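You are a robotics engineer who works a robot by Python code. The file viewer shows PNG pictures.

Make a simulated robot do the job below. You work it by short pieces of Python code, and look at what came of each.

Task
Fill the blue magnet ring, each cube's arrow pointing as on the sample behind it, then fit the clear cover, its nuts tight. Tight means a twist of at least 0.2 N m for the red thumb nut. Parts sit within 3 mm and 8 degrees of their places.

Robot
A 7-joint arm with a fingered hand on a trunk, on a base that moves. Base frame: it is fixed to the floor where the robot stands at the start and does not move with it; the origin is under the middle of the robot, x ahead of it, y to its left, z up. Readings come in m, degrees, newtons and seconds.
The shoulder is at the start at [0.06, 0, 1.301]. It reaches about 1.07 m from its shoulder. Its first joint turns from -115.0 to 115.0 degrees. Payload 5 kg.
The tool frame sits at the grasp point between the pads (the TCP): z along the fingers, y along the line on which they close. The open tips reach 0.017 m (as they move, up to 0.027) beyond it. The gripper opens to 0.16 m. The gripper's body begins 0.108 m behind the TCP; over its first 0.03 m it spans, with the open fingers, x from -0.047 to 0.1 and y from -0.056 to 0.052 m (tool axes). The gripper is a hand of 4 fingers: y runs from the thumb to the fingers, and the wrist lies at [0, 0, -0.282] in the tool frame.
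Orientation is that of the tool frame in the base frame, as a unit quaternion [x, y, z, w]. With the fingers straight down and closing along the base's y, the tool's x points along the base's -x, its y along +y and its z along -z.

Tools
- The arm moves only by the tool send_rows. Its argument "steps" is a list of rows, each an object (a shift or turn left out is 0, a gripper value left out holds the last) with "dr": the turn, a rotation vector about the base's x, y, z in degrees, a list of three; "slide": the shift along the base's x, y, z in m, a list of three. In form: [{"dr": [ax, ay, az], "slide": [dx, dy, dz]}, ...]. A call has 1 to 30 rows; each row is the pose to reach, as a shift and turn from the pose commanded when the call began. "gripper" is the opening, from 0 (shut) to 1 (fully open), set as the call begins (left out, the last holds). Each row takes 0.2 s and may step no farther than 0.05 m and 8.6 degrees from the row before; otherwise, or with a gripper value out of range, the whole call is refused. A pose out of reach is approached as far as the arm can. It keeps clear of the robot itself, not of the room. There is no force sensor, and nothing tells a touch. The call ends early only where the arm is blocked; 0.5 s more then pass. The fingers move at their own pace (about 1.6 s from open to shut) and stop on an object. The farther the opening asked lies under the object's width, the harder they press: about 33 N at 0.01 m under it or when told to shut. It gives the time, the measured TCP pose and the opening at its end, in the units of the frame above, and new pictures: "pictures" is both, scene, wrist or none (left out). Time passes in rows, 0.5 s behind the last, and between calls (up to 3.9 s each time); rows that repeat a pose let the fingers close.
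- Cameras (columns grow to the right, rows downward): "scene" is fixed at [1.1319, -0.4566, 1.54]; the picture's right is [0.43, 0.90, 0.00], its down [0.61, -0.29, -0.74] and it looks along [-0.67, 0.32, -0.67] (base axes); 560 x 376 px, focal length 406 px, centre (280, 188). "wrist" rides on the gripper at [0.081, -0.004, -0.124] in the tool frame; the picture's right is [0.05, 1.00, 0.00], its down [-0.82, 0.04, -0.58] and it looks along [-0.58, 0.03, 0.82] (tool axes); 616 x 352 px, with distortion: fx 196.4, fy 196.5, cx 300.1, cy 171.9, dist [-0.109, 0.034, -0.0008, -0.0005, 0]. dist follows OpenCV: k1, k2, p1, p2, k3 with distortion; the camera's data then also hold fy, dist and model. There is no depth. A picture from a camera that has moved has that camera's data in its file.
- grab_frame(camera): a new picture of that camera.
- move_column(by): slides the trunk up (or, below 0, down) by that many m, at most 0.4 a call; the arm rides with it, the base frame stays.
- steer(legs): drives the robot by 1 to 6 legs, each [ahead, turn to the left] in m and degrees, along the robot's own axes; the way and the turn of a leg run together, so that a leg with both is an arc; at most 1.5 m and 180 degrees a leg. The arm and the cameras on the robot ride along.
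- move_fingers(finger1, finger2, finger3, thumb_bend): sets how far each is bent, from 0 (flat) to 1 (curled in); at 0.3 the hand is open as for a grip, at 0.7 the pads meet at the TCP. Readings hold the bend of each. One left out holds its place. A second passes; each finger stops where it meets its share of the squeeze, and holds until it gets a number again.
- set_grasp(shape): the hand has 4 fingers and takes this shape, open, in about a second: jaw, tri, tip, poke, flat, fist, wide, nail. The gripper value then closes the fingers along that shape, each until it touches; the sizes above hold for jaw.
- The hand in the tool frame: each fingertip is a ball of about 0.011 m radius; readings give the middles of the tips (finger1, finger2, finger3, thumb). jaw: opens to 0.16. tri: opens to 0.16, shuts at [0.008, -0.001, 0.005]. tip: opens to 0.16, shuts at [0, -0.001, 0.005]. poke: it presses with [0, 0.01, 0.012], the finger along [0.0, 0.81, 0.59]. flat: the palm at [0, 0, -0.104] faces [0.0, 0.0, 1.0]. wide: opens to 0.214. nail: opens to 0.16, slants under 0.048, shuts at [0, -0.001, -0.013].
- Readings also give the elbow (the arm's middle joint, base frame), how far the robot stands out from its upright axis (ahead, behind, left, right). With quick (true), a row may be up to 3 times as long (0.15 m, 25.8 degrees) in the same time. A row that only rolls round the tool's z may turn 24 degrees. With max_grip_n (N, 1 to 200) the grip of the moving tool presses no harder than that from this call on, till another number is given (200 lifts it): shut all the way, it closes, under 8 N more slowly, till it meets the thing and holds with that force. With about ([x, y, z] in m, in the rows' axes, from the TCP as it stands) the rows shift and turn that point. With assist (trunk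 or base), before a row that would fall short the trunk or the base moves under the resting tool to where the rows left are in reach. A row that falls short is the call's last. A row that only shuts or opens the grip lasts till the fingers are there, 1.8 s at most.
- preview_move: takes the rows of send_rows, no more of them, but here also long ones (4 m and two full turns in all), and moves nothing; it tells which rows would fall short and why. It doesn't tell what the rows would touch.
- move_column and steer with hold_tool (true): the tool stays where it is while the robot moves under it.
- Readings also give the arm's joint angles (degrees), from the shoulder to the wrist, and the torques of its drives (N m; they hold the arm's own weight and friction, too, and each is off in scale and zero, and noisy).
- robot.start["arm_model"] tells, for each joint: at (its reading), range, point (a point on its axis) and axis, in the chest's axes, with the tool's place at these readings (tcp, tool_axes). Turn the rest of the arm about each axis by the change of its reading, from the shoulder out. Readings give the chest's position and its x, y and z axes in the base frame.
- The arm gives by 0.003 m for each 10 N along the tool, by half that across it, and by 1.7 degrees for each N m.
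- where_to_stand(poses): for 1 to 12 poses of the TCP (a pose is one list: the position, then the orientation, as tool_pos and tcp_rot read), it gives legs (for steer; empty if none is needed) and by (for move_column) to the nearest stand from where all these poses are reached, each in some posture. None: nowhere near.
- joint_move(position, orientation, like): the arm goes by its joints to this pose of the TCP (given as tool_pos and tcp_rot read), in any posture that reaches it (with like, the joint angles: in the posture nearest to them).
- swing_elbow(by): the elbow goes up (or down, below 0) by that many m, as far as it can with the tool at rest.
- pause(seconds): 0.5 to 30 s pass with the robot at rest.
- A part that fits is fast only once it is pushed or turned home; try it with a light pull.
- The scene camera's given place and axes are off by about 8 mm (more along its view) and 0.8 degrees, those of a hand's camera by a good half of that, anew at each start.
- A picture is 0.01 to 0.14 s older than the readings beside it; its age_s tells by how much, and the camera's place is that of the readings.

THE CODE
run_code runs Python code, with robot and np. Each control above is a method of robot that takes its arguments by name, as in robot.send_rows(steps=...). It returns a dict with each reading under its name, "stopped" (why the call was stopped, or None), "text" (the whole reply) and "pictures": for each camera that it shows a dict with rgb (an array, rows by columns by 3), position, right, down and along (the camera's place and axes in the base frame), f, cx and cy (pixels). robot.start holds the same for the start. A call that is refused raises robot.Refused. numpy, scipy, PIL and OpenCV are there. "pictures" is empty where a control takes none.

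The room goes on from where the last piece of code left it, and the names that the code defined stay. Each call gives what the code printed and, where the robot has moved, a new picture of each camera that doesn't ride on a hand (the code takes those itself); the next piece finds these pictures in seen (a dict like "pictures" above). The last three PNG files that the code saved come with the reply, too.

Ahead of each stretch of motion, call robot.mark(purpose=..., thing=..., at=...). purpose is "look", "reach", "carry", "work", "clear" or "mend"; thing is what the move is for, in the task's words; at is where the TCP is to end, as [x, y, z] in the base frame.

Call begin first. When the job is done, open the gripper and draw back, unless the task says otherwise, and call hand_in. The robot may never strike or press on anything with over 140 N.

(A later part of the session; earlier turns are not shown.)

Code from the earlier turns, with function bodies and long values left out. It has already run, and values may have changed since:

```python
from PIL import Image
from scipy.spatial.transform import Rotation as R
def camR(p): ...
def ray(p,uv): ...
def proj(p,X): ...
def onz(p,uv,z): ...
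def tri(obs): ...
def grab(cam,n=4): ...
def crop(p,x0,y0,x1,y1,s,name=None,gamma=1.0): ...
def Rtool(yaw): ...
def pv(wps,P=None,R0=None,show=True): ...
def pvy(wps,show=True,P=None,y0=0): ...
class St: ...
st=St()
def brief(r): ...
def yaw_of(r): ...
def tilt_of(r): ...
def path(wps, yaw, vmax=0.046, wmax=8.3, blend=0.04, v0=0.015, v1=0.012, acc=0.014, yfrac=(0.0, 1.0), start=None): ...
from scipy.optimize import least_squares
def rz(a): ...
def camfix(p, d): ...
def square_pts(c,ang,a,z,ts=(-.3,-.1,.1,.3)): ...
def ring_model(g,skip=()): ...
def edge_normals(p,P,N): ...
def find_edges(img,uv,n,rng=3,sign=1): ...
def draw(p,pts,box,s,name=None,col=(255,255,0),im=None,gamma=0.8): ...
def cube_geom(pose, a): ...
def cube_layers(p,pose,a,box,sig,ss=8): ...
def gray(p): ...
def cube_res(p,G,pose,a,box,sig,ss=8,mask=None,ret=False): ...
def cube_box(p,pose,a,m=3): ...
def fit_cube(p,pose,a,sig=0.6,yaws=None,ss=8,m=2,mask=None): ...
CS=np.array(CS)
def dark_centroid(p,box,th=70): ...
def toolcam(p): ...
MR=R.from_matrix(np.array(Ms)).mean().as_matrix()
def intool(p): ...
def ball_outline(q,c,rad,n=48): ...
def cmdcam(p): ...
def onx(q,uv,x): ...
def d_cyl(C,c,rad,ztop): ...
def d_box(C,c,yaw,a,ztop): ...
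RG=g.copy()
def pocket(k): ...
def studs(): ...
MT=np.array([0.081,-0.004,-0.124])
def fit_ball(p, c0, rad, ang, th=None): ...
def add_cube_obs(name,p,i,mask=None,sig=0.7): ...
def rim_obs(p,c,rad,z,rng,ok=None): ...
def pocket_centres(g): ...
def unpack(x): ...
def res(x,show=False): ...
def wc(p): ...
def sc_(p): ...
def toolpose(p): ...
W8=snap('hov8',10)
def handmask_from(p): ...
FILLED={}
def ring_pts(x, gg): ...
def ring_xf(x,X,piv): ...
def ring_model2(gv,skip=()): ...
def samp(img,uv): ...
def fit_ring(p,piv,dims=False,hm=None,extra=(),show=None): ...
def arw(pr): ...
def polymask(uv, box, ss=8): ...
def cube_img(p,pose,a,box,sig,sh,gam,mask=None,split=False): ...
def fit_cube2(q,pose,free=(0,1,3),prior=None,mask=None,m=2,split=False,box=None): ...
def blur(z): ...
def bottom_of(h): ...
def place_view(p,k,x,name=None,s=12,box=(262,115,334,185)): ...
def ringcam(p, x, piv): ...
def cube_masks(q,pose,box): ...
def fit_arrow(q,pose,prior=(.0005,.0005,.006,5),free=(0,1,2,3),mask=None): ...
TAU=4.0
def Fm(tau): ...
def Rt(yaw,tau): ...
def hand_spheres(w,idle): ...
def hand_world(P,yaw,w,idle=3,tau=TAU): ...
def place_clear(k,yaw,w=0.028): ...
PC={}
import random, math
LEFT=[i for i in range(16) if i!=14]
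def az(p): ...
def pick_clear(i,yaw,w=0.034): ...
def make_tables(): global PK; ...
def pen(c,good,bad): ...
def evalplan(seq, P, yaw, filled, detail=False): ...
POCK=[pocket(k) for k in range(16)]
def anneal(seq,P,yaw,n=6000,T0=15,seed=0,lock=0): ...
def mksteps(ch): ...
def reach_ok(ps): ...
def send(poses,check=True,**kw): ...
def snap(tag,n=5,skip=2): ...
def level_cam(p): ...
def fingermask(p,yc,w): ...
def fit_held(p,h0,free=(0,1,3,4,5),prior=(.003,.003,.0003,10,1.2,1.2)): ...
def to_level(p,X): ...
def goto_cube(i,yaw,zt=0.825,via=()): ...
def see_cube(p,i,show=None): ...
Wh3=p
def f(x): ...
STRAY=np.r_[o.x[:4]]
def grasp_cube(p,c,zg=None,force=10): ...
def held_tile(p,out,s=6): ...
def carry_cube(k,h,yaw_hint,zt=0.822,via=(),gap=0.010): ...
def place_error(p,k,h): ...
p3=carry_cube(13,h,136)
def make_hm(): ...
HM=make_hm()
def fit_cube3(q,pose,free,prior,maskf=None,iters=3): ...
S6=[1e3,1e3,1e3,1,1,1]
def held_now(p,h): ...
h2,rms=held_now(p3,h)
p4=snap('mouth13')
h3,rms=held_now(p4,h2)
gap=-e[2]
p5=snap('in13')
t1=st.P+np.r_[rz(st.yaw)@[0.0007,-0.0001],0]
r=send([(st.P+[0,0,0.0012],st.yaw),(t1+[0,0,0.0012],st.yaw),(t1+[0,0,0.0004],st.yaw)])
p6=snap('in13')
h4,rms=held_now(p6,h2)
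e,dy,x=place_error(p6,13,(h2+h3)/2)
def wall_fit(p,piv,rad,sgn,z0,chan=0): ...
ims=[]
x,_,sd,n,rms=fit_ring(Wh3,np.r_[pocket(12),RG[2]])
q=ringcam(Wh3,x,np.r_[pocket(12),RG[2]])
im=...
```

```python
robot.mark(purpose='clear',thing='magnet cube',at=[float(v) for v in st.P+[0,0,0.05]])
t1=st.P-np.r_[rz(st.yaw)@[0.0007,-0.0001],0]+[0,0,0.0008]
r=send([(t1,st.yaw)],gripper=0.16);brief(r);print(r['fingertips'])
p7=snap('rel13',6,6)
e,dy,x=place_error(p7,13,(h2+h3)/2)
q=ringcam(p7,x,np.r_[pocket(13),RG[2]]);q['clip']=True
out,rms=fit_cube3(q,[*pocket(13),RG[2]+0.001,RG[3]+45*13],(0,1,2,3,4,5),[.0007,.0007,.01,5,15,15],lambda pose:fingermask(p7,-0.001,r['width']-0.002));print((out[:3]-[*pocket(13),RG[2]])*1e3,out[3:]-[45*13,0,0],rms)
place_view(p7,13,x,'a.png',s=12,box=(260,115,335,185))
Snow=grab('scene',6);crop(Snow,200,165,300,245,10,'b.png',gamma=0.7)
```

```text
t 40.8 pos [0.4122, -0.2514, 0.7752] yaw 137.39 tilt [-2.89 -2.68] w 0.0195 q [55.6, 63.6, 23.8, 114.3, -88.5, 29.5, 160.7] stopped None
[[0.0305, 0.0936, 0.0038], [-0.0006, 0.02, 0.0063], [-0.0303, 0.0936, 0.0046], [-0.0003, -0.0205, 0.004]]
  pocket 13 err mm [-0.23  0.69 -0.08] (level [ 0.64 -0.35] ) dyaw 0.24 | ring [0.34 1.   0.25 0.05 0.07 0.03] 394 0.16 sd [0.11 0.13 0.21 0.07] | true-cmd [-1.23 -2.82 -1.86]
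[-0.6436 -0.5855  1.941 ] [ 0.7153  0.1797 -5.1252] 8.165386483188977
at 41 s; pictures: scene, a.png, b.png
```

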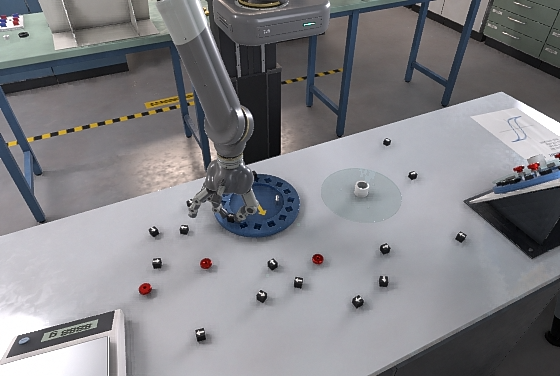

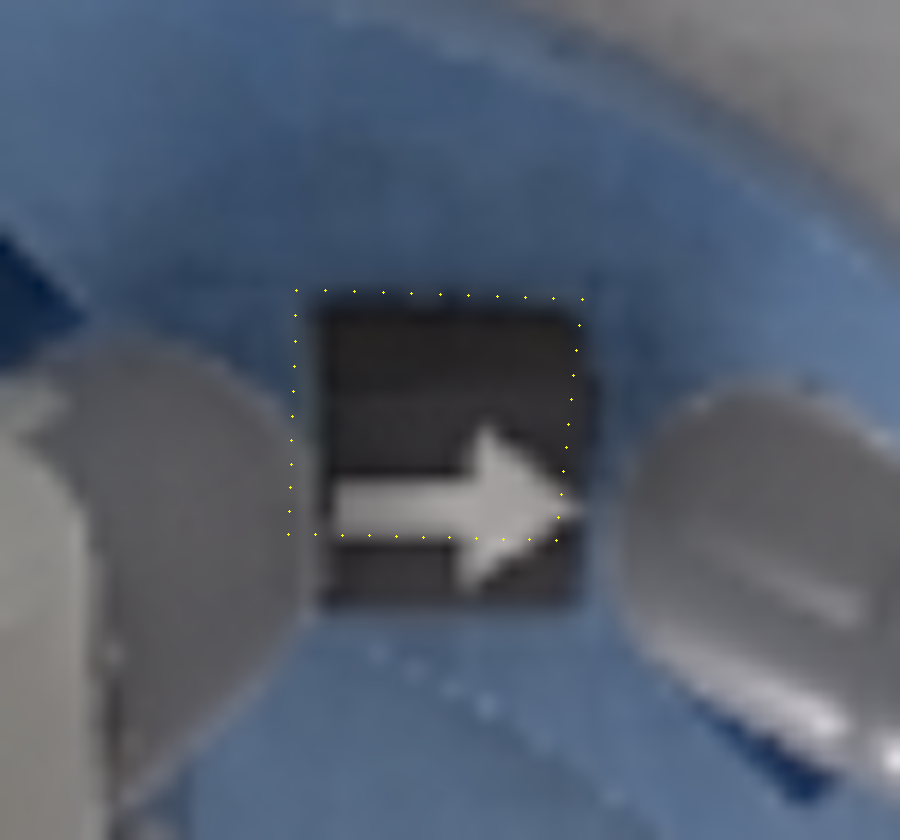

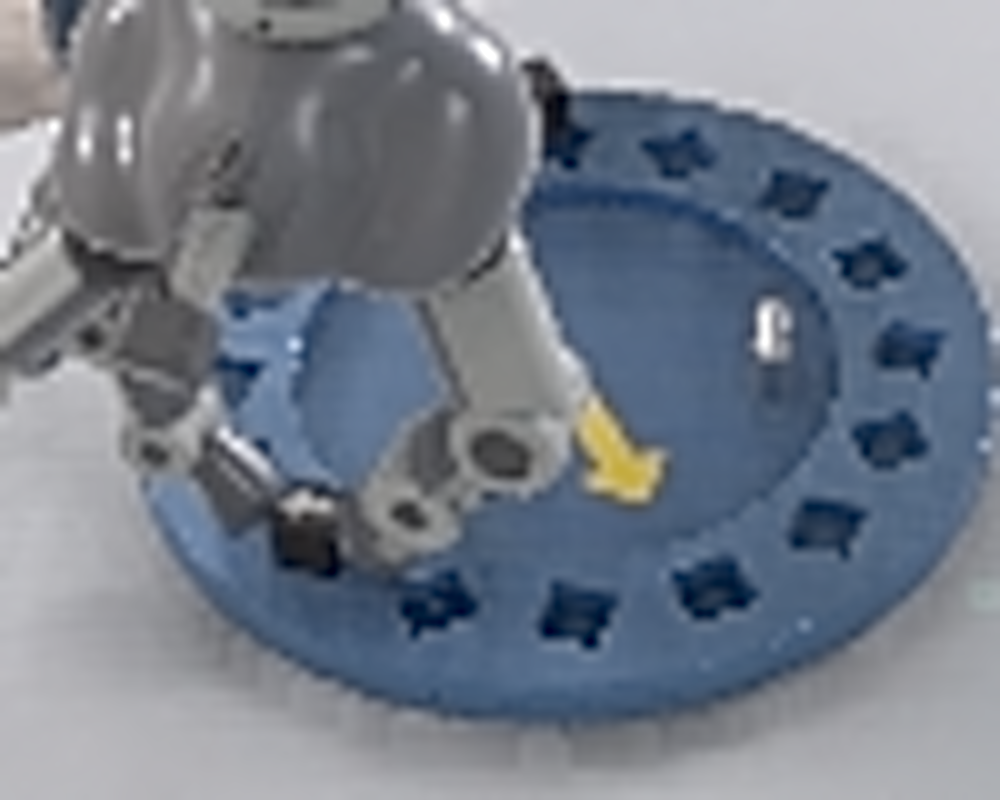

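```python
r=send([(st.P+[0,0,z_],st.yaw) for z_ in (0.004,0.014,0.028)]);brief(r);print(r['fingertips'])
p8=snap('up13',6,4)
ZT=0.7395
x,_,sd,n,rms=fit_ring(p8,np.r_[pocket(13),RG[2]],extra=[np.r_[pocket(13),RG[2]+0.002,RG[3]+45*13]])
q=ringcam(p8,x,np.r_[pocket(13),RG[2]]);q['clip']=True
out,rms=fit_cube3(q,[*pocket(13),RG[2]+0.001,RG[3]+45*13],(0,1,2,3,4,5),[.0007,.0007,.01,5,15,15],lambda pose:fingermask(p8,-0.001,r['width']-0.002));print((out[:3]-[*pocket(13),RG[2]])*1e3,out[3:]-[45*13,0,0],rms)
place_view(p8,13,x,'a.png',s=12,box=(260,95,335,165))
Snow=grab('scene',6);crop(Snow,200,165,300,245,10,'b.png',gamma=0.7)
```

```text
t 42.0 pos [0.411, -0.2509, 0.8031] yaw 137.54 tilt [-2.93 -2.79] w 0.0272 q [56.8, 59.9, 25.6, 116.6, -85.1, 30.9, 157.2] stopped None
[[0.0296, 0.1207, -0.0124], [0.0006, 0.023, 0.006], [-0.0302, 0.1209, -0.0123], [0.0001, -0.0258, 0.004]]
[-0.0166 -0.2489  1.6556] [ 2.1557 -1.8368 -2.7069] 8.053629273065702
at 42 s; pictures: scene, a.png, b.png
```

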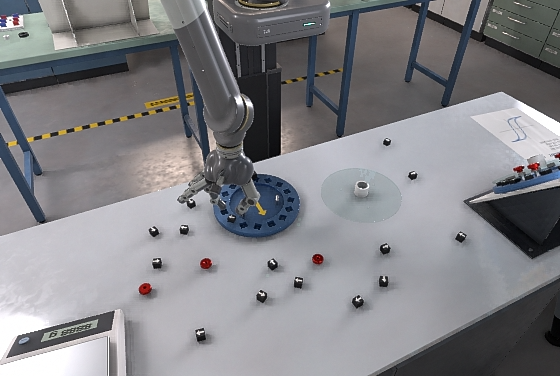

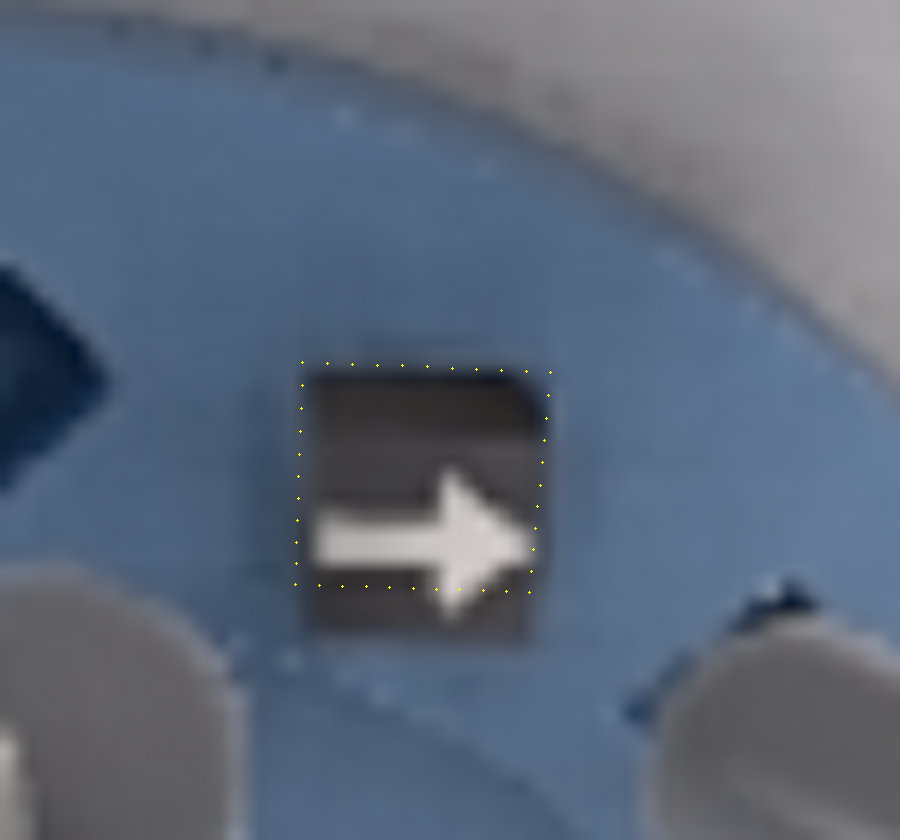

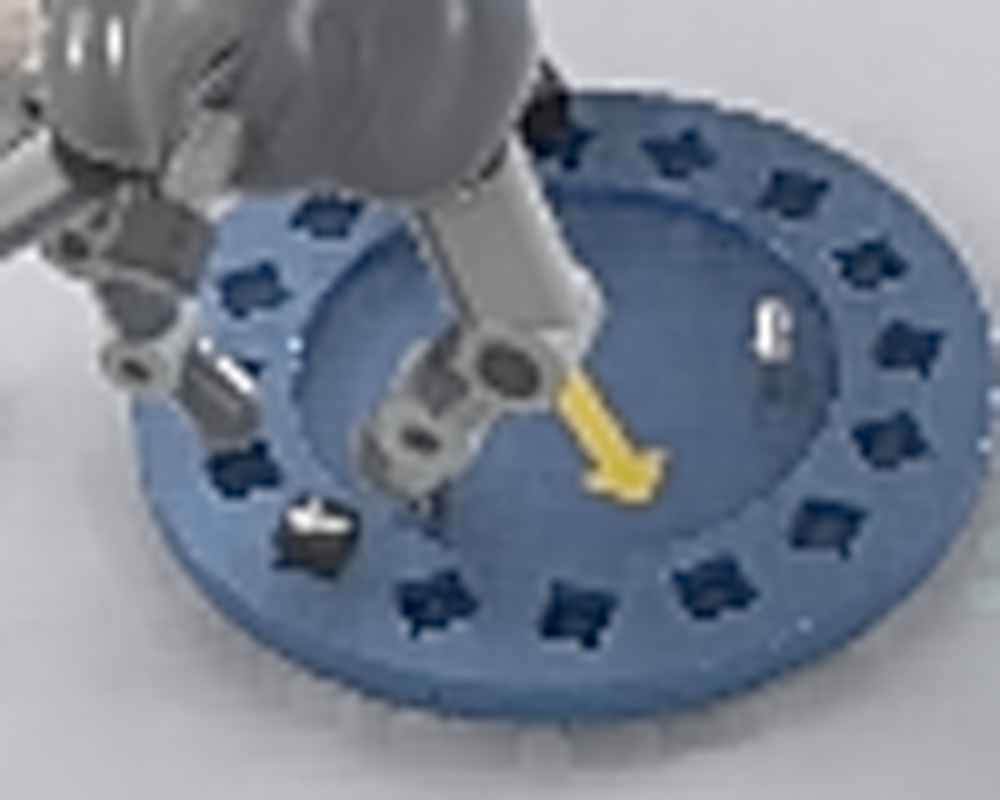

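```python
CUBE=0.0177;ZC=ZT+0.009;CS[:,2]=ZC;ZG=0.7625;PROT=0.010
def bottom_of(h):
    M=R.from_rotvec([h[4],h[5],0],degrees=True).as_matrix();return h[:3]+M@[0,0,-0.009]
FILLED[13]=np.r_[pocket(13),RG[2]+0.001,RG[3]+45*13];LEFT.remove(3)
OFFR=np.array([-0.001,-0.0015,-0.0018])
yw=272.0;hp=np.r_[STRAY[:2]-rz(yw)@[0,0.0],RG[2]+0.023+0.024]-OFFR
robot.mark(purpose='mend',thing='magnet cube that rolled onto the ring',at=[float(hp[0]),float(hp[1]),0.778])
ps=path([st.P+[-0.02,0.017,0.012],hp+[0.02,-0.017,0.009],hp],yw,blend=0.02,yfrac=(0.0,0.92),v1=0.006)
print(len(ps),reach_ok(ps))
r=send(ps);brief(r)
p9=snap('hovstray',6,3)
crop(p9,0,0,616,352,2,'a.png');crop(p9,260,95,335,175,10,'b.png',gamma=0.6)
```

```text
18 True
t 46.0 pos [0.2748, -0.1317, 0.8018] yaw 272.02 tilt [4.05 0.07] w 0.0272 q [63.3, 61.6, 22.9, 145.3, -156.2, 37.0, 86.5] stopped None
at 46 s; pictures: scene, a.png, b.png
```

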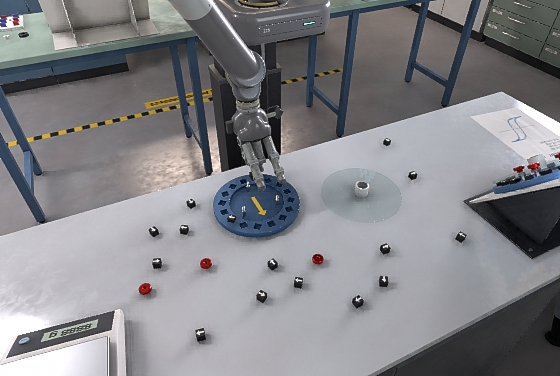

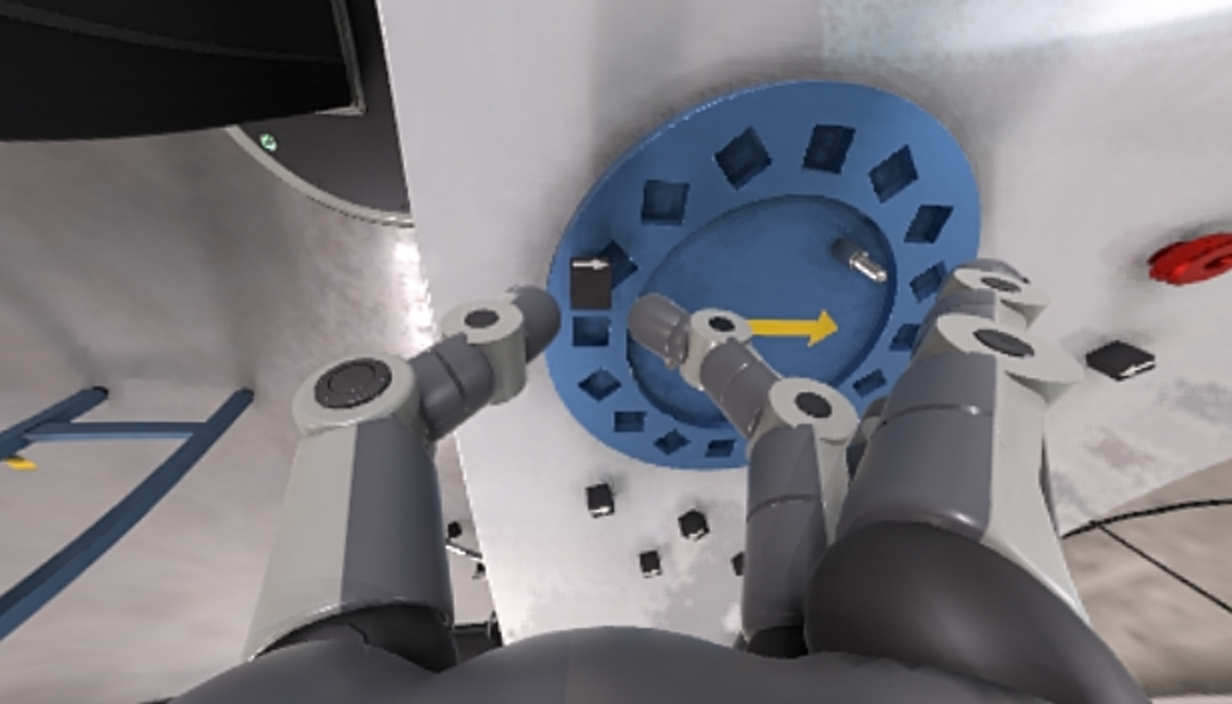

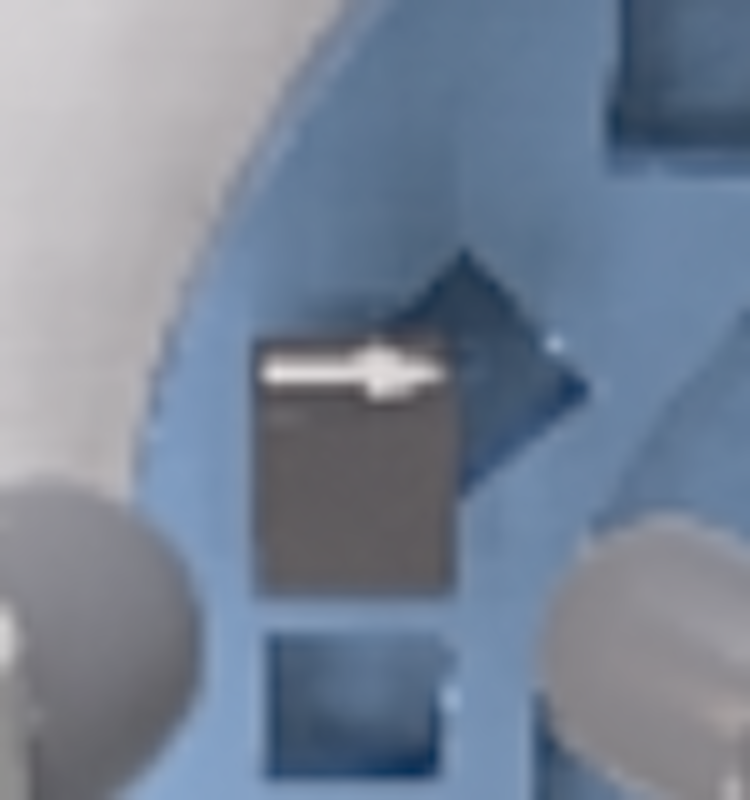

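```python
piv=np.r_[pocket(7),RG[2]];x,_,sd,n,rms=fit_ring(p9,piv,extra=[np.r_[STRAY]]);print(x,n,rms)
q=wc(p9);zr=RG[2]+x[2]*1e-3
px=np.array([(252,338),(455,340),(257,600),(458,600)])/10-.5+[260,95]
def f(v):
    V=cube_geom([v[0],v[1],zr+0.009,v[2]],CUBE)[0];return (proj(q,V[[5,4,2,3]])-px).ravel()
o=least_squares(f,[*STRAY[:2],2],x_scale=[1e-3,1e-3,1]);print(o.x,np.round(o.fun,1))
print('edge',onz(q,[(190,2),(200,90),(228,215),(250,312)],ZT),onz(wc(Wh3),[(228,261),(350,253),(580,240)],ZT))
c=np.r_[o.x[:2],zr+0.009,o.x[2]]
def Rfull(yaw,pitch,tau=TAU): return R.from_euler('z',yaw,degrees=True)*R.from_euler('y',pitch,degrees=True)*R.from_matrix(Fm(tau))
st.pitch=0.0
def mksteps(ch):
    out=[];R0=Rfull(st.yaw,st.pitch,st.tau);prev=np.zeros(3)
    for c in ch:
        p,y=c[0],c[1];tau=c[2] if len(c)>2 else st.tau;pi=c[3] if len(c)>3 else st.pitch
        if abs(tau-st.tau)<1e-9 and abs(pi-st.pitch)<1e-9: dr=np.array([0,0,y-st.yaw])
        else:
            dr=(Rfull(y,pi,tau)*R0.inv()).as_rotvec(degrees=True);a=np.linalg.norm(dr)
            if a>1e-6:
                alt=dr/a*(a-360)
                if np.linalg.norm(alt-prev)<np.linalg.norm(dr-prev): dr=alt
        prev=dr;out.append({'slide':[float(v) for v in np.array(p)-st.P],'dr':[float(v) for v in dr]})
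    return out
def send(poses,check=True,**kw):
    r=None
    if check and not reach_ok(poses): raise RuntimeError('not in reach')
    for i in range(0,len(poses),30):
        ch=poses[i:i+30];r=robot.send_rows(steps=mksteps(ch),**kw)
        st.P=np.array(ch[-1][0],float);st.yaw=float(ch[-1][1]);st.last=r
        if len(ch[-1])>2: st.tau=ch[-1][2]
        if len(ch[-1])>3: st.pitch=ch[-1][3]
        if r['stopped'] or 'out of reach' in r['text']:
            print(r['text']);raise RuntimeError('stopped')
    return r
def flip_path(start,end):
    ps=path([np.r_[start[:2],0.815],(0.30,-0.30,0.835),(0.265,-0.50,0.83),end],90,blend=0.05,yfrac=(0.05,0.8),wmax=7.8,start=(start,272.0))
    n=len(ps);out=[]
    for j,(p_,y_) in enumerate(ps): out.append((p_,y_,TAU,0.0))
    # pitch comes in over the last third; resample so that each row stays within the limits
    u=np.linspace(0,1,n+1);P=np.array([start]+[a[0] for a in ps]);Y=np.r_[272.0,[a[1] for a in ps]]
    uu=np.linspace(0,1,1001);PP=np.stack([np.interp(uu,u,P[:,k]) for k in range(3)],1);YY=np.interp(uu,u,Y);s=np.clip((uu-0.55)/0.42,0,1);TT=58*s*s*(3-2*s)
    dt=np.maximum(np.hypot(np.diff(YY),np.diff(TT))/8.2,n/1000);T=np.r_[0,np.cumsum(dt)];m=int(np.ceil(T[-1]))
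    return [(np.array([np.interp(t,T,PP[:,k]) for k in range(3)]),np.interp(t,T,YY),TAU,np.interp(t,T,TT)) for t in np.linspace(0,T[-1],m+1)[1:]]
fp=flip_path(st.P,np.array([0.258,-0.56,0.785]));print(len(fp),reach_ok(fp+[(np.array([0.258,-0.56,0.76]),90,TAU,58)]))
```

```text
[ 0.3651  0.2631  0.1784  0.1156 -0.0465  0.0245] 442 0.18111266516335325
[ 0.2741 -0.1336  2.6082] [ 0.5 -0.3 -0.5 -0.2  0.1  0.2 -0.1  0.2]
edge [[ 0.1913 -0.0364  0.7395]
 [ 0.1879 -0.099   0.7395]
 [ 0.1934 -0.2609  0.7395]
 [ 0.1951 -0.637   0.7395]] [[ 0.1918 -0.3402  0.7395]
 [ 0.1999 -0.5322  0.7395]
 [ 0.1934 -0.9724  0.7395]]
would fall short: row 22, 23, 24, 25, 26, 27, 28, 29, 30 (row 22: joint 1, 7 at its end (1 is at the shoulder); short by 0.011 m and 9.0 degrees; another posture of the arm reaches the last pose; with assist the robot looks for a place from which the rows are in reach)
fingertips at the last pose, as now bent (base frame): [[0.134, -0.557, 0.796], [0.234, -0.564, 0.756], [0.134, -0.525, 0.746], [0.283, -0.565, 0.756]]
30 False
at 46 s; pictures: scene
```

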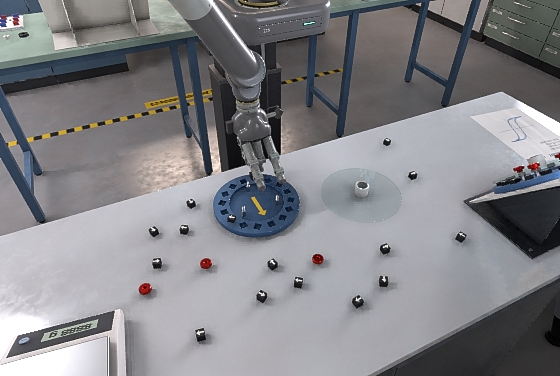

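```python
def flip_path(start,end,y0,y1,via,pitch=58,u0=0.45):
    ps=path([np.r_[start[:2],0.812],*via,end],y1,blend=0.04,yfrac=(0.08,0.8),wmax=7.8,start=(start,y0))
    n=len(ps);u=np.linspace(0,1,n+1);P=np.array([start]+[a[0] for a in ps]);Y=np.r_[y0,[a[1] for a in ps]]
    uu=np.linspace(0,1,1001);PP=np.stack([np.interp(uu,u,P[:,k]) for k in range(3)],1);YY=np.interp(uu,u,Y);s=np.clip((uu-u0)/(0.95-u0),0,1);TT=pitch*s*s*(3-2*s)
    dt=np.maximum(np.hypot(np.diff(YY),np.diff(TT))/8.2,n/1000);T=np.r_[0,np.cumsum(dt)];m=int(np.ceil(T[-1]))
    return [(np.array([np.interp(t,T,PP[:,k]) for k in range(3)]),np.interp(t,T,YY),TAU,np.interp(t,T,TT)) for t in np.linspace(0,T[-1],m+1)[1:]]
for yy_,ye in ((0.17,450),(0.17,435),(0.22,435),(0.10,430)):
    end=np.array([0.25,yy_,0.775]);fp=flip_path(st.P,end,272.0,ye,[(0.35,-0.05,0.825),(0.32,0.08,0.83),end+[0,0,0.05]])
    back=[(end+[0,0,-0.015],ye,TAU,58),(end+[0,0,0.03],ye,TAU,30),(end+[0,0,0.012],ye,TAU,0),(end+[0,0,-0.013],ye,TAU,0)]
    print(yy_,ye,len(fp),reach_ok(fp[::2]+[fp[-1]]+back))
```

```text
0.17 450 30 True
0.17 435 28 True
0.22 435 28 True
0.1 430 27 True
at 46 s; pictures: scene
```

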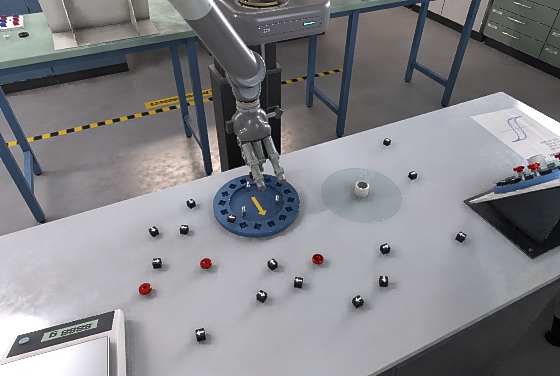

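```python
P,y,M=toolpose(p9);yt=c[3]+270;tgt=np.r_[c[:2]-rz(yt)@[0,0.0],zr+0.0228];cmd=tgt+(st.P-P);cy=yt+(st.yaw-y);z0_=st.P[2];print(cmd-st.P,cy)
send([(np.r_[st.P[:2]*.2+cmd[:2]*.8,z0_-0.005],cy),(np.r_[cmd[:2],z0_*.4+cmd[2]*.6],cy),(cmd+[0,0,0.002],cy),(cmd,cy)])
r=send([(cmd,cy)],check=False,gripper=0.04,max_grip_n=10);brief(r)
p10=snap('gripstray');print(toolpose(p10)[0]-tgt)
a_=crop(p10,260,115,335,185,8,gamma=0.6)
assert 0.012<r['width']<0.018
end=np.array([0.25,0.14,0.772]);fp=flip_path(st.P,end,st.yaw,435,[(0.35,-0.05,0.825),(0.32,0.07,0.83),end+[0,0,0.05]])
robot.mark(purpose='mend',thing='magnet cube, tipped back arrow-up on the table',at=[0.25,0.14,0.76])
r=send(fp);print(r['text'])
p11=snap('flip');print(p11['position']-camR(p11)@MR.T@MT)
Image.fromarray(np.hstack([a_,crop(p11,260,115,335,185,8,gamma=0.6)])).save('b.png');crop(p11,0,0,616,352,2,'a.png')
Snow=grab('scene',6);crop(Snow,290,100,400,190,9,'c.png',gamma=0.8)
```

```text
[ 0.0005 -0.0023 -0.0244] 272.35121042909975
t 48.9 pos [0.2745, -0.1345, 0.7782] yaw 272.19 tilt [4.05 0.08] w 0.0164 q [65.7, 66.7, 23.4, 142.7, -157.2, 40.1, 82.5] stopped None
[-0.0009 -0.0008  0.    ]
time: 55.2
tool_pos: [0.2487, 0.1398, 0.7692]
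tcp_rot: [-0.518, 0.704, -0.272, -0.402]
width: 0.0159
shape: tip
bend: [0.24, 0.68, 0.24, 0.66]
fingertips: [[0.0307, 0.0984, 0.004], [-0.0003, 0.0159, 0.0049], [-0.0306, 0.0986, 0.0035], [-0.0006, -0.02, 0.0028]]
joint angles: [-78.5, 85.6, -26.1, 96.3, -138.9, -74.1, 78.9]
joint torques: [1.26, -29.55, -6.49, 0.22, -0.79, -1.56, -0.14]
elbow: [0.1514, 0.3804, 1.2758]
joints allow a turn about the tool's z of: [100.0, -260.0]
trunk travel left (down, up): [-0.89, 0.1]
robot x, y, heading: [0.0013, -0.0029, 0.1]
stands out: [0.395, 0.302, 0.46, 0.345]
chest position: [0.0004, -0.0, 1.2783]
chest axes: [[1.0, 0.0, -0.0001], [0.0, 1.0, -0.0002], [0.0001, 0.0002, 1.0]]
[0.25   0.1393 0.7705]
at 55 s; pictures: scene, b.png, a.png, c.png
```

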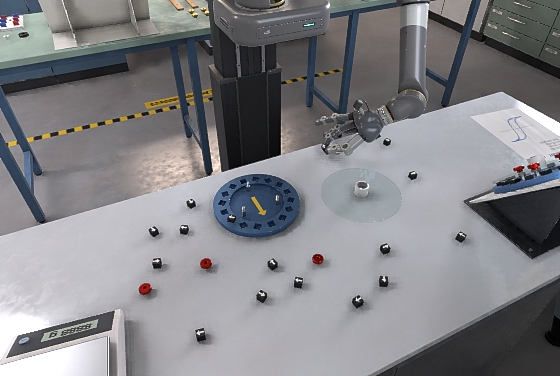

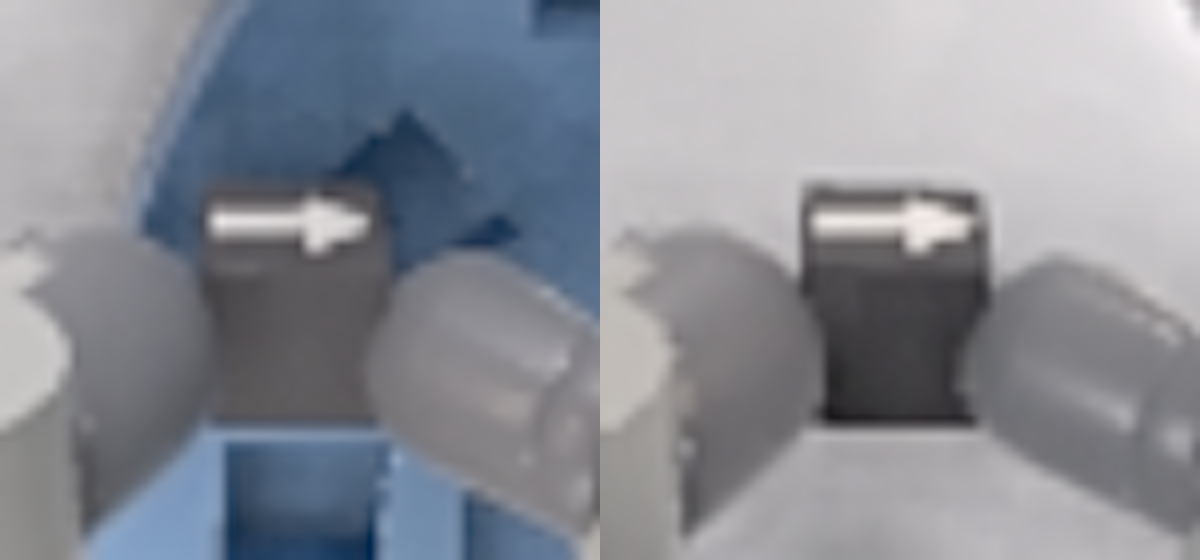

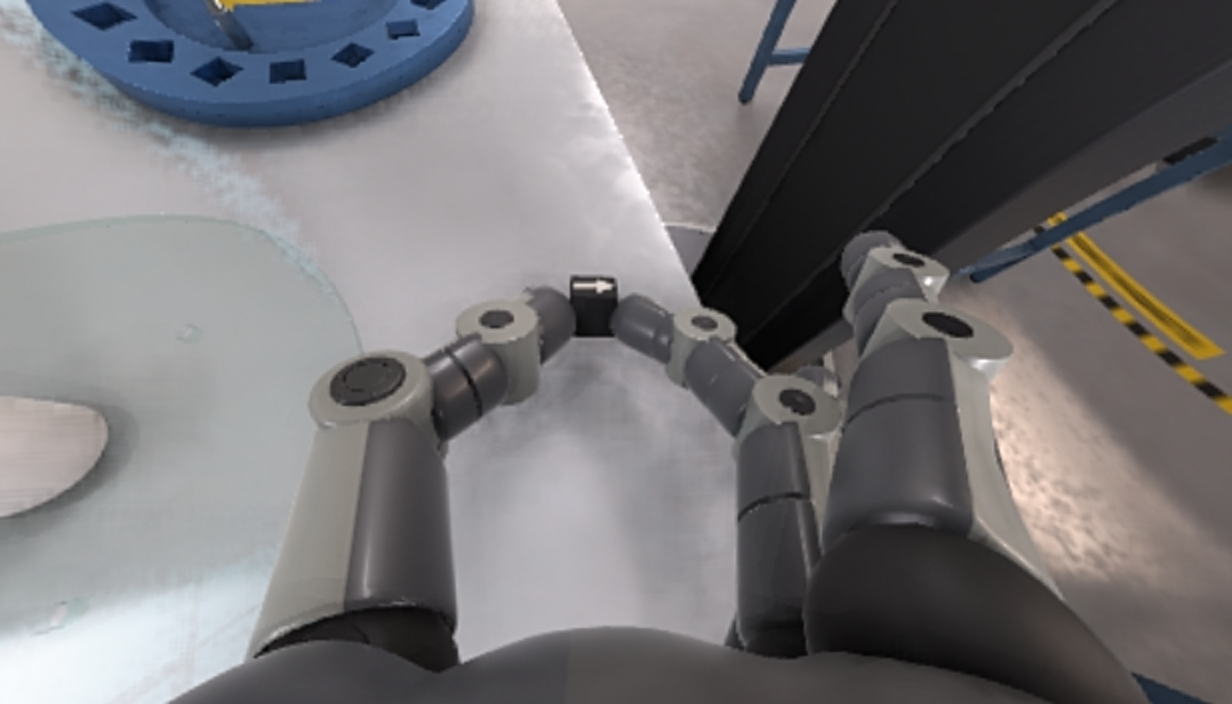

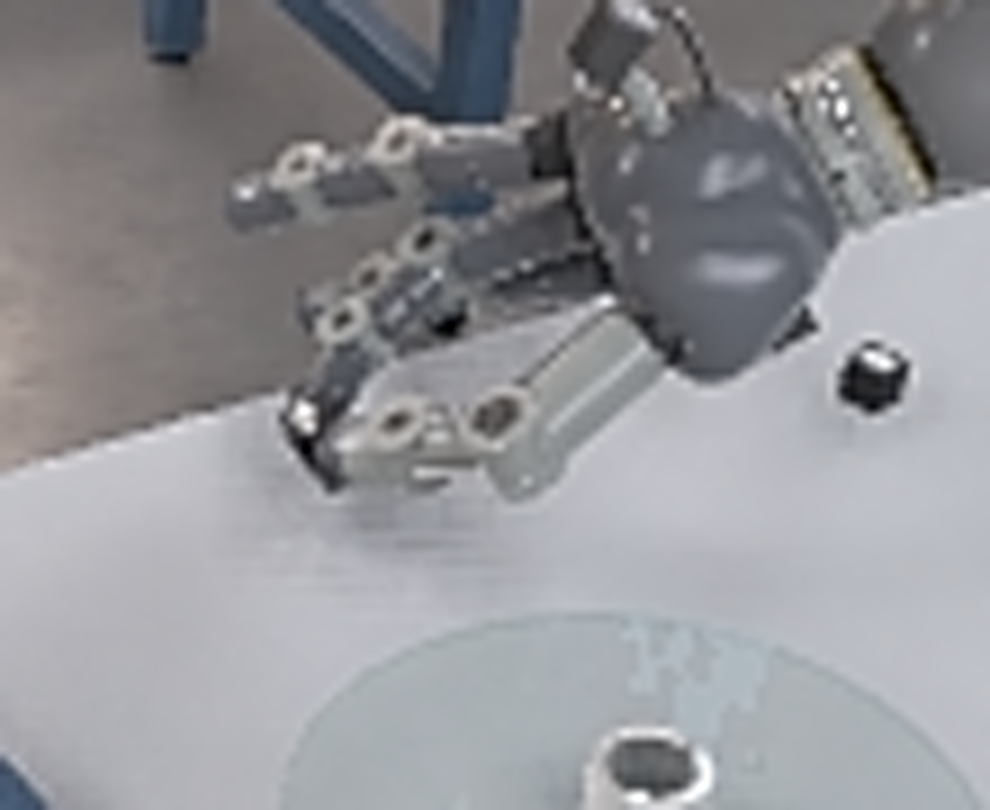

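```python
t1=st.P+[0,0,-0.0107]
r=send([(st.P+[0,0,-0.006],435,TAU,58),(t1+[0,0,0.0015],435,TAU,58),(t1,435,TAU,58)])
r=send([(t1,435,TAU,58)],check=False,gripper=0.19);print(r['tool_pos'],r['width'])
p12=snap('flipped',5,6);crop(p12,250,105,345,195,8,'b.png',gamma=0.7)
q=wc(p12)
cen=t1+np.r_[rz(435)@[-0.005,0],0];out,rms=fit_cube3(q,[*cen[:2],ZC,165],(0,1,3),[.01,.01,1,30,1,1],lambda pose:fingermask(p12,-0.001,r['width']-0.002));print(out,rms)
draw(p12,np.r_[proj(q,cube_geom(out,CUBE)[0]),proj(q,cube_geom(out,CUBE)[1])],(250,105,345,195),8,'b.png',gamma=0.7)
```

```text
[0.2491, 0.139, 0.7607] 0.0311
[  0.2478   0.1372   0.7485 164.5214   0.       0.    ] 7.90960613500246
at 58 s; pictures: scene, b.png
```

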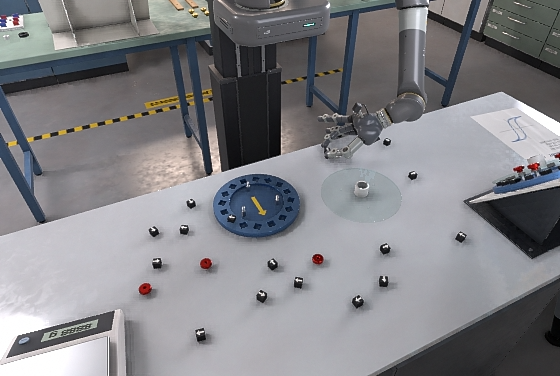

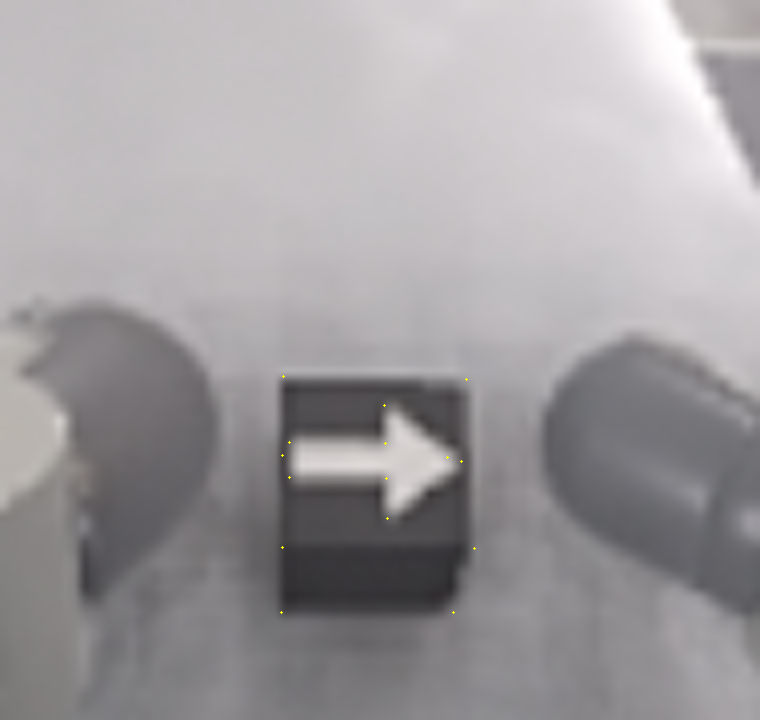

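```python
CS[14]=out[:4];LEFT.append(14)
def place_clear(k,yaw,w=0.024):
    C,rad=hand_world(np.r_[pocket(k)+rz(yaw)@[0,0.0003],RG[2]+0.0197],yaw,w)
    s=min((d_cyl(C,c,0.0042,RG[2]+0.027)-rad).min() for c in studs())
    nb={j:(d_box(C,pocket(j),RG[3]+45*j,0.018,RG[2]+0.010)-rad).min() for j in range(16) if j!=k}
    return s,nb
for k in range(16):
    o_=''
    for j in range(4):
        y=(45*k+90*j)%360
        s,nb=place_clear(k,y+RG[3]);PC[k,y]=(s,nb)
        o_+=' | %3d: s%3.0f n-%5.1f n+%5.1f o%3.0f'%(y,s*1e3,nb[(k-1)%16]*1e3,nb[(k+1)%16]*1e3,1e3*min(v for jj,v in nb.items() if (jj-k)%16 not in(1,15)))
    print('%2d'%k,o_)
make_tables()
def evalplan(seq,P,yaw,filled,detail=False):
    states={yaw:(0,[])};rem=set(i for i,k in seq);filled=set(filled);P=np.array(P[:2]);extra=0
    for n_,(i,k) in enumerate(seq):
        rem.discard(i);c=CS[i];pk=POCK[k];d1=math.dist(c[:2],P)/0.046+3;d2=math.dist(c[:2],pk)/0.046+3;new={}
        if d1<4: d1=0
        if i==5 and not {6,7}<=filled: extra+=100
        rot=(45*k+RG[3]-c[3]+180)%360-180;a1,a2=az(c),az(pk)
        for j in range(4):
            s,nb=PC[k,(45*k+90*j)%360];s2,nb2=PK[i,j]
            p_=pen(s,0.011,0.004)+pen(min([nb[f] for f in filled]),0.006,-0.0015)+pen(min([s2]+[nb2[x] for x in rem]),0.008,0.003)
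            if p_>=200: p_=400
            for y2 in ((45*k+90*j)%360+RG[3],(45*k+90*j)%360+RG[3]+360):
                if not 85<=y2-a2<=405: continue
                for ro in (rot,rot-360*np.sign(rot)):
                    y1=y2-ro
                    if not 100<=y1-a1<=402: continue
                    cc=p_+max(d2,abs(ro)/8.3+1)+abs(ro)*0.02+max(0,170-(y2-a2))*0.1+max(0,150-(y1-a1))*0.06
                    b=min((v[0]+max(d1,abs(y1-y0)/8.3*(1 if d1 else 4)+1)+abs(y1-y0)*0.02,y0) for y0,v in states.items())
                    if y2 not in new or b[0]+cc<new[y2][0]: new[y2]=(b[0]+cc,states[b[1]][1]+[(i,k,y1,y2,p_)])
        if not new: return (1e9,[])
        states=new;filled.add(k);P=pk
    b=min(states.values(),key=lambda v:v[0]);return b[0]+extra,b[1]
seq=[(14,2),(0,8),(1,9),(13,7),(12,10),(4,11),(2,14),(10,6),(15,3),(8,0),(6,4),(11,15),(7,5),(9,1),(5,12)]
def replan(seq,first=None,n=7000,seeds=(1,2,3)):
    best=(evalplan(seq,st.P,st.yaw,FILLED)[0],seq)
    for sd_ in seeds:
        b2=anneal(best[1],st.P,st.yaw,n,T0=12,seed=sd_)
        if b2[0]<best[0]: best=b2
    pl=evalplan(best[1],st.P,st.yaw,FILLED)[1];print(round(best[0],1),[tuple(int(round(v)) for v in x) for x in pl]);return pl
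PLAN=replan(seq,seeds=(1,2,3,4))
```

```text
0  |   0: s 38 n- -6.3 n+ -3.2 o 10 |  90: s 17 n- 17.4 n+ 17.4 o 40 | 180: s 38 n- -3.2 n+ -6.3 o 10 | 270: s 34 n- 16.3 n+ 16.3 o 45
 1  |  45: s 15 n- -1.5 n+ -3.2 o  1 | 135: s -5 n-  7.8 n+ 16.3 o 10 | 225: s 13 n-  1.7 n+ -6.3 o 17 | 315: s 31 n-  6.0 n+ 17.4 o 31
 2  |  90: s  0 n-  6.0 n+  1.7 o  1 | 180: s -3 n-  1.7 n+  6.0 o  1 | 270: s -3 n-  7.8 n+ -1.5 o 19 |   0: s 22 n- -1.5 n+  7.8 o 19
 3  | 135: s  6 n- 16.3 n+  7.8 o 10 | 225: s 16 n- -3.2 n+ -1.5 o  1 | 315: s  2 n- 17.4 n+  6.0 o 31 |  45: s 14 n- -6.3 n+  1.7 o 17
 4  | 180: s 12 n- 17.4 n+ 17.4 o 40 | 270: s 28 n- -3.2 n+ -6.3 o 10 |   0: s  9 n- 16.3 n+ 16.3 o 45 |  90: s 24 n- -6.3 n+ -3.2 o 10
 5  | 225: s  6 n-  7.8 n+ 16.3 o 10 | 315: s 35 n-  1.7 n+ -6.3 o 17 |  45: s 15 n-  6.0 n+ 17.4 o 31 | 135: s  6 n- -1.5 n+ -3.2 o  1
 6  | 270: s -2 n-  1.7 n+  6.0 o  1 |   0: s  6 n-  7.8 n+ -1.5 o 19 |  90: s 29 n- -1.5 n+  7.8 o 19 | 180: s 10 n-  6.0 n+  1.7 o  1
 7  | 315: s 27 n- -3.2 n+ -1.5 o  1 |  45: s -9 n- 17.4 n+  6.0 o 31 | 135: s 35 n- -6.3 n+  1.7 o 17 | 225: s -6 n- 16.3 n+  7.8 o 10
 8  |   0: s 27 n- -3.2 n+ -6.3 o 10 |  90: s-14 n- 16.3 n+ 16.3 o 45 | 180: s 27 n- -6.3 n+ -3.2 o 10 | 270: s-11 n- 17.4 n+ 17.4 o 40
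 9  |  45: s 35 n-  1.7 n+ -6.3 o 17 | 135: s -9 n-  6.0 n+ 17.4 o 31 | 225: s 27 n- -1.5 n+ -3.2 o  1 | 315: s -6 n-  7.8 n+ 16.3 o 10
10  |  90: s 29 n-  7.8 n+ -1.5 o 19 | 180: s  6 n- -1.5 n+  7.8 o 19 | 270: s -2 n-  6.0 n+  1.7 o  1 |   0: s 10 n-  1.7 n+  6.0 o  1
11  | 135: s 15 n- 17.4 n+  6.0 o 31 | 225: s 35 n- -6.3 n+  1.7 o 17 | 315: s  6 n- 16.3 n+  7.8 o 10 |  45: s  6 n- -3.2 n+ -1.5 o  1
12  | 180: s  9 n- 16.3 n+ 16.3 o 45 | 270: s 28 n- -6.3 n+ -3.2 o 10 |   0: s 12 n- 17.4 n+ 17.4 o 40 |  90: s 24 n- -3.2 n+ -6.3 o 10
13  | 225: s  2 n-  6.0 n+ 17.4 o 31 | 315: s 16 n- -1.5 n+ -3.2 o  1 |  45: s  6 n-  7.8 n+ 16.3 o 10 | 135: s 14 n-  1.7 n+ -6.3 o 17
14  | 270: s -3 n- -1.5 n+  7.8 o 19 |   0: s -3 n-  6.0 n+  1.7 o  1 |  90: s  0 n-  1.7 n+  6.0 o  1 | 180: s 22 n-  7.8 n+ -1.5 o 19
15  | 315: s 13 n- -6.3 n+  1.7 o 17 |  45: s -5 n- 16.3 n+  7.8 o 10 | 135: s 15 n- -3.2 n+ -1.5 o  1 | 225: s 31 n- 17.4 n+  6.0 o 31
382.0 [(7, 5, 322, 316, 0), (13, 14, 288, 181, 0), (1, 8, 198, 181, 0), (0, 7, 199, 136, 7), (14, 9, 165, 46, 7), (4, 10, 73, 91, 3), (15, 3, 178, 226, 0), (12, 4, 197, 181, 0), (11, 15, 186, 226, 0), (6, 11, 192, 136, 0), (2, 6, 148, 181, 9), (10, 0, 240, 271, 0), (8, 2, 302, 361, 0), (9, 1, 359, 316, 0), (5, 12, 262, 181, 4)]
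at 58 s; pictures: none, as the robot has not moved
```

```python
base=[(i,k) for i,k,*_ in PLAN];res_=[]
for k0 in (2,14,0):
    s=list(base);a=[n for n,(i,k) in enumerate(s) if i==14][0];b_=[n for n,(i,k) in enumerate(s) if k==k0][0]
    s[a],s[b_]=(s[b_][0],s[a][1]),(14,k0);s.insert(0,s.pop(b_))
    bb=(1e9,s)
    for sd_ in (1,2):
        b2=anneal(bb[1],st.P,st.yaw,6000,T0=12,seed=sd_,lock=1)
        if b2[0]<bb[0]: bb=b2
    res_.append(bb);print(k0,bb[0])
best=min(res_,key=lambda t:t[0]);PLAN=evalplan(best[1],st.P,st.yaw,FILLED)[1];print([tuple(int(round(v)) for v in x) for x in PLAN])
YP=-0.0003
c=CS[14];yw=c[3]+270;hp=np.r_[c[:2]-rz(yw)@[0,YP],ZG+0.012]+[0,0.0007,0.0015]
robot.mark(purpose='reach',thing='magnet cube',at=[float(hp[0]),float(hp[1]),ZG])
P_=st.P.copy();ps=[]
for j,(dz,pi) in enumerate(((0.008,57),(0.018,52),(0.022,44),(0.022,36),(0.021,28),(0.020,20),(0.018,12),(0.016,5),(0.0,0))):
    f_=min(1,(j+1)/6);ps.append((np.r_[P_[:2]*(1-f_)+hp[:2]*f_,P_[2]+dz if j<8 else hp[2]],435+(yw-435)*f_,TAU,pi))
r=send(ps);print(r['text'])
p=snap('hov14');c,tile=see_cube(p,14,'b.png');print(toolpose(p)[:2],st.P)
```

```text
2 393.4374341634945
14 406.2387508357621
0 394.22880217034276
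[(14, 2, 435, 361, 0), (15, 0, 358, 271, 0), (7, 12, 233, 181, 4), (1, 8, 198, 181, 0), (0, 7, 199, 136, 7), (6, 3, 192, 136, 9), (12, 9, 197, 46, 7), (4, 11, 73, 136, 3), (2, 14, 148, 181, 0), (10, 15, 240, 226, 0), (8, 1, 302, 316, 0), (9, 10, 359, 361, 9), (11, 5, 366, 316, 0), (13, 6, 288, 181, 9), (5, 4, 262, 181, 0)]
time: 60.1
tool_pos: [0.2472, 0.139, 0.7747]
tcp_rot: [-0.605, 0.795, 0.027, -0.02]
width: 0.0312
shape: tip
bend: [0.02, 0.63, 0.01, 0.62]
fingertips: [[0.0294, 0.1247, -0.0147], [0.0005, 0.0257, 0.0054], [-0.0303, 0.1251, -0.0144], [0.0011, -0.0281, 0.0038]]
joint angles: [-13.9, 63.0, 14.7, 141.5, -158.3, 26.8, 3.5]
joint torques: [0.66, -23.14, 2.72, 3.3, 0.29, -0.24, 0.04]
elbow: [0.4107, 0.0975, 1.4208]
joints allow a turn about the tool's z of: [240.0, -180.0]
trunk travel left (down, up): [-0.89, 0.1]
robot x, y, heading: [0.0013, -0.0029, 0.1]
stands out: [0.493, 0.302, 0.345, 0.345]
chest position: [0.0005, 0.0012, 1.2806]
chest axes: [[1.0, 0.0001, 0.0], [-0.0001, 1.0, -0.0002], [0.0, 0.0002, 1.0]]
cube 14 seen [  0.2488   0.1384   0.7485 164.733 ] off map [1.  1.2] 0.2 rms [9.7, 30.0, 37.8, 38.2]
(array([0.247 , 0.1379, 0.7741]), np.float64(434.588602694996)) [0.2475 0.138  0.776 ]
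at 60 s; pictures: scene, b.png
```

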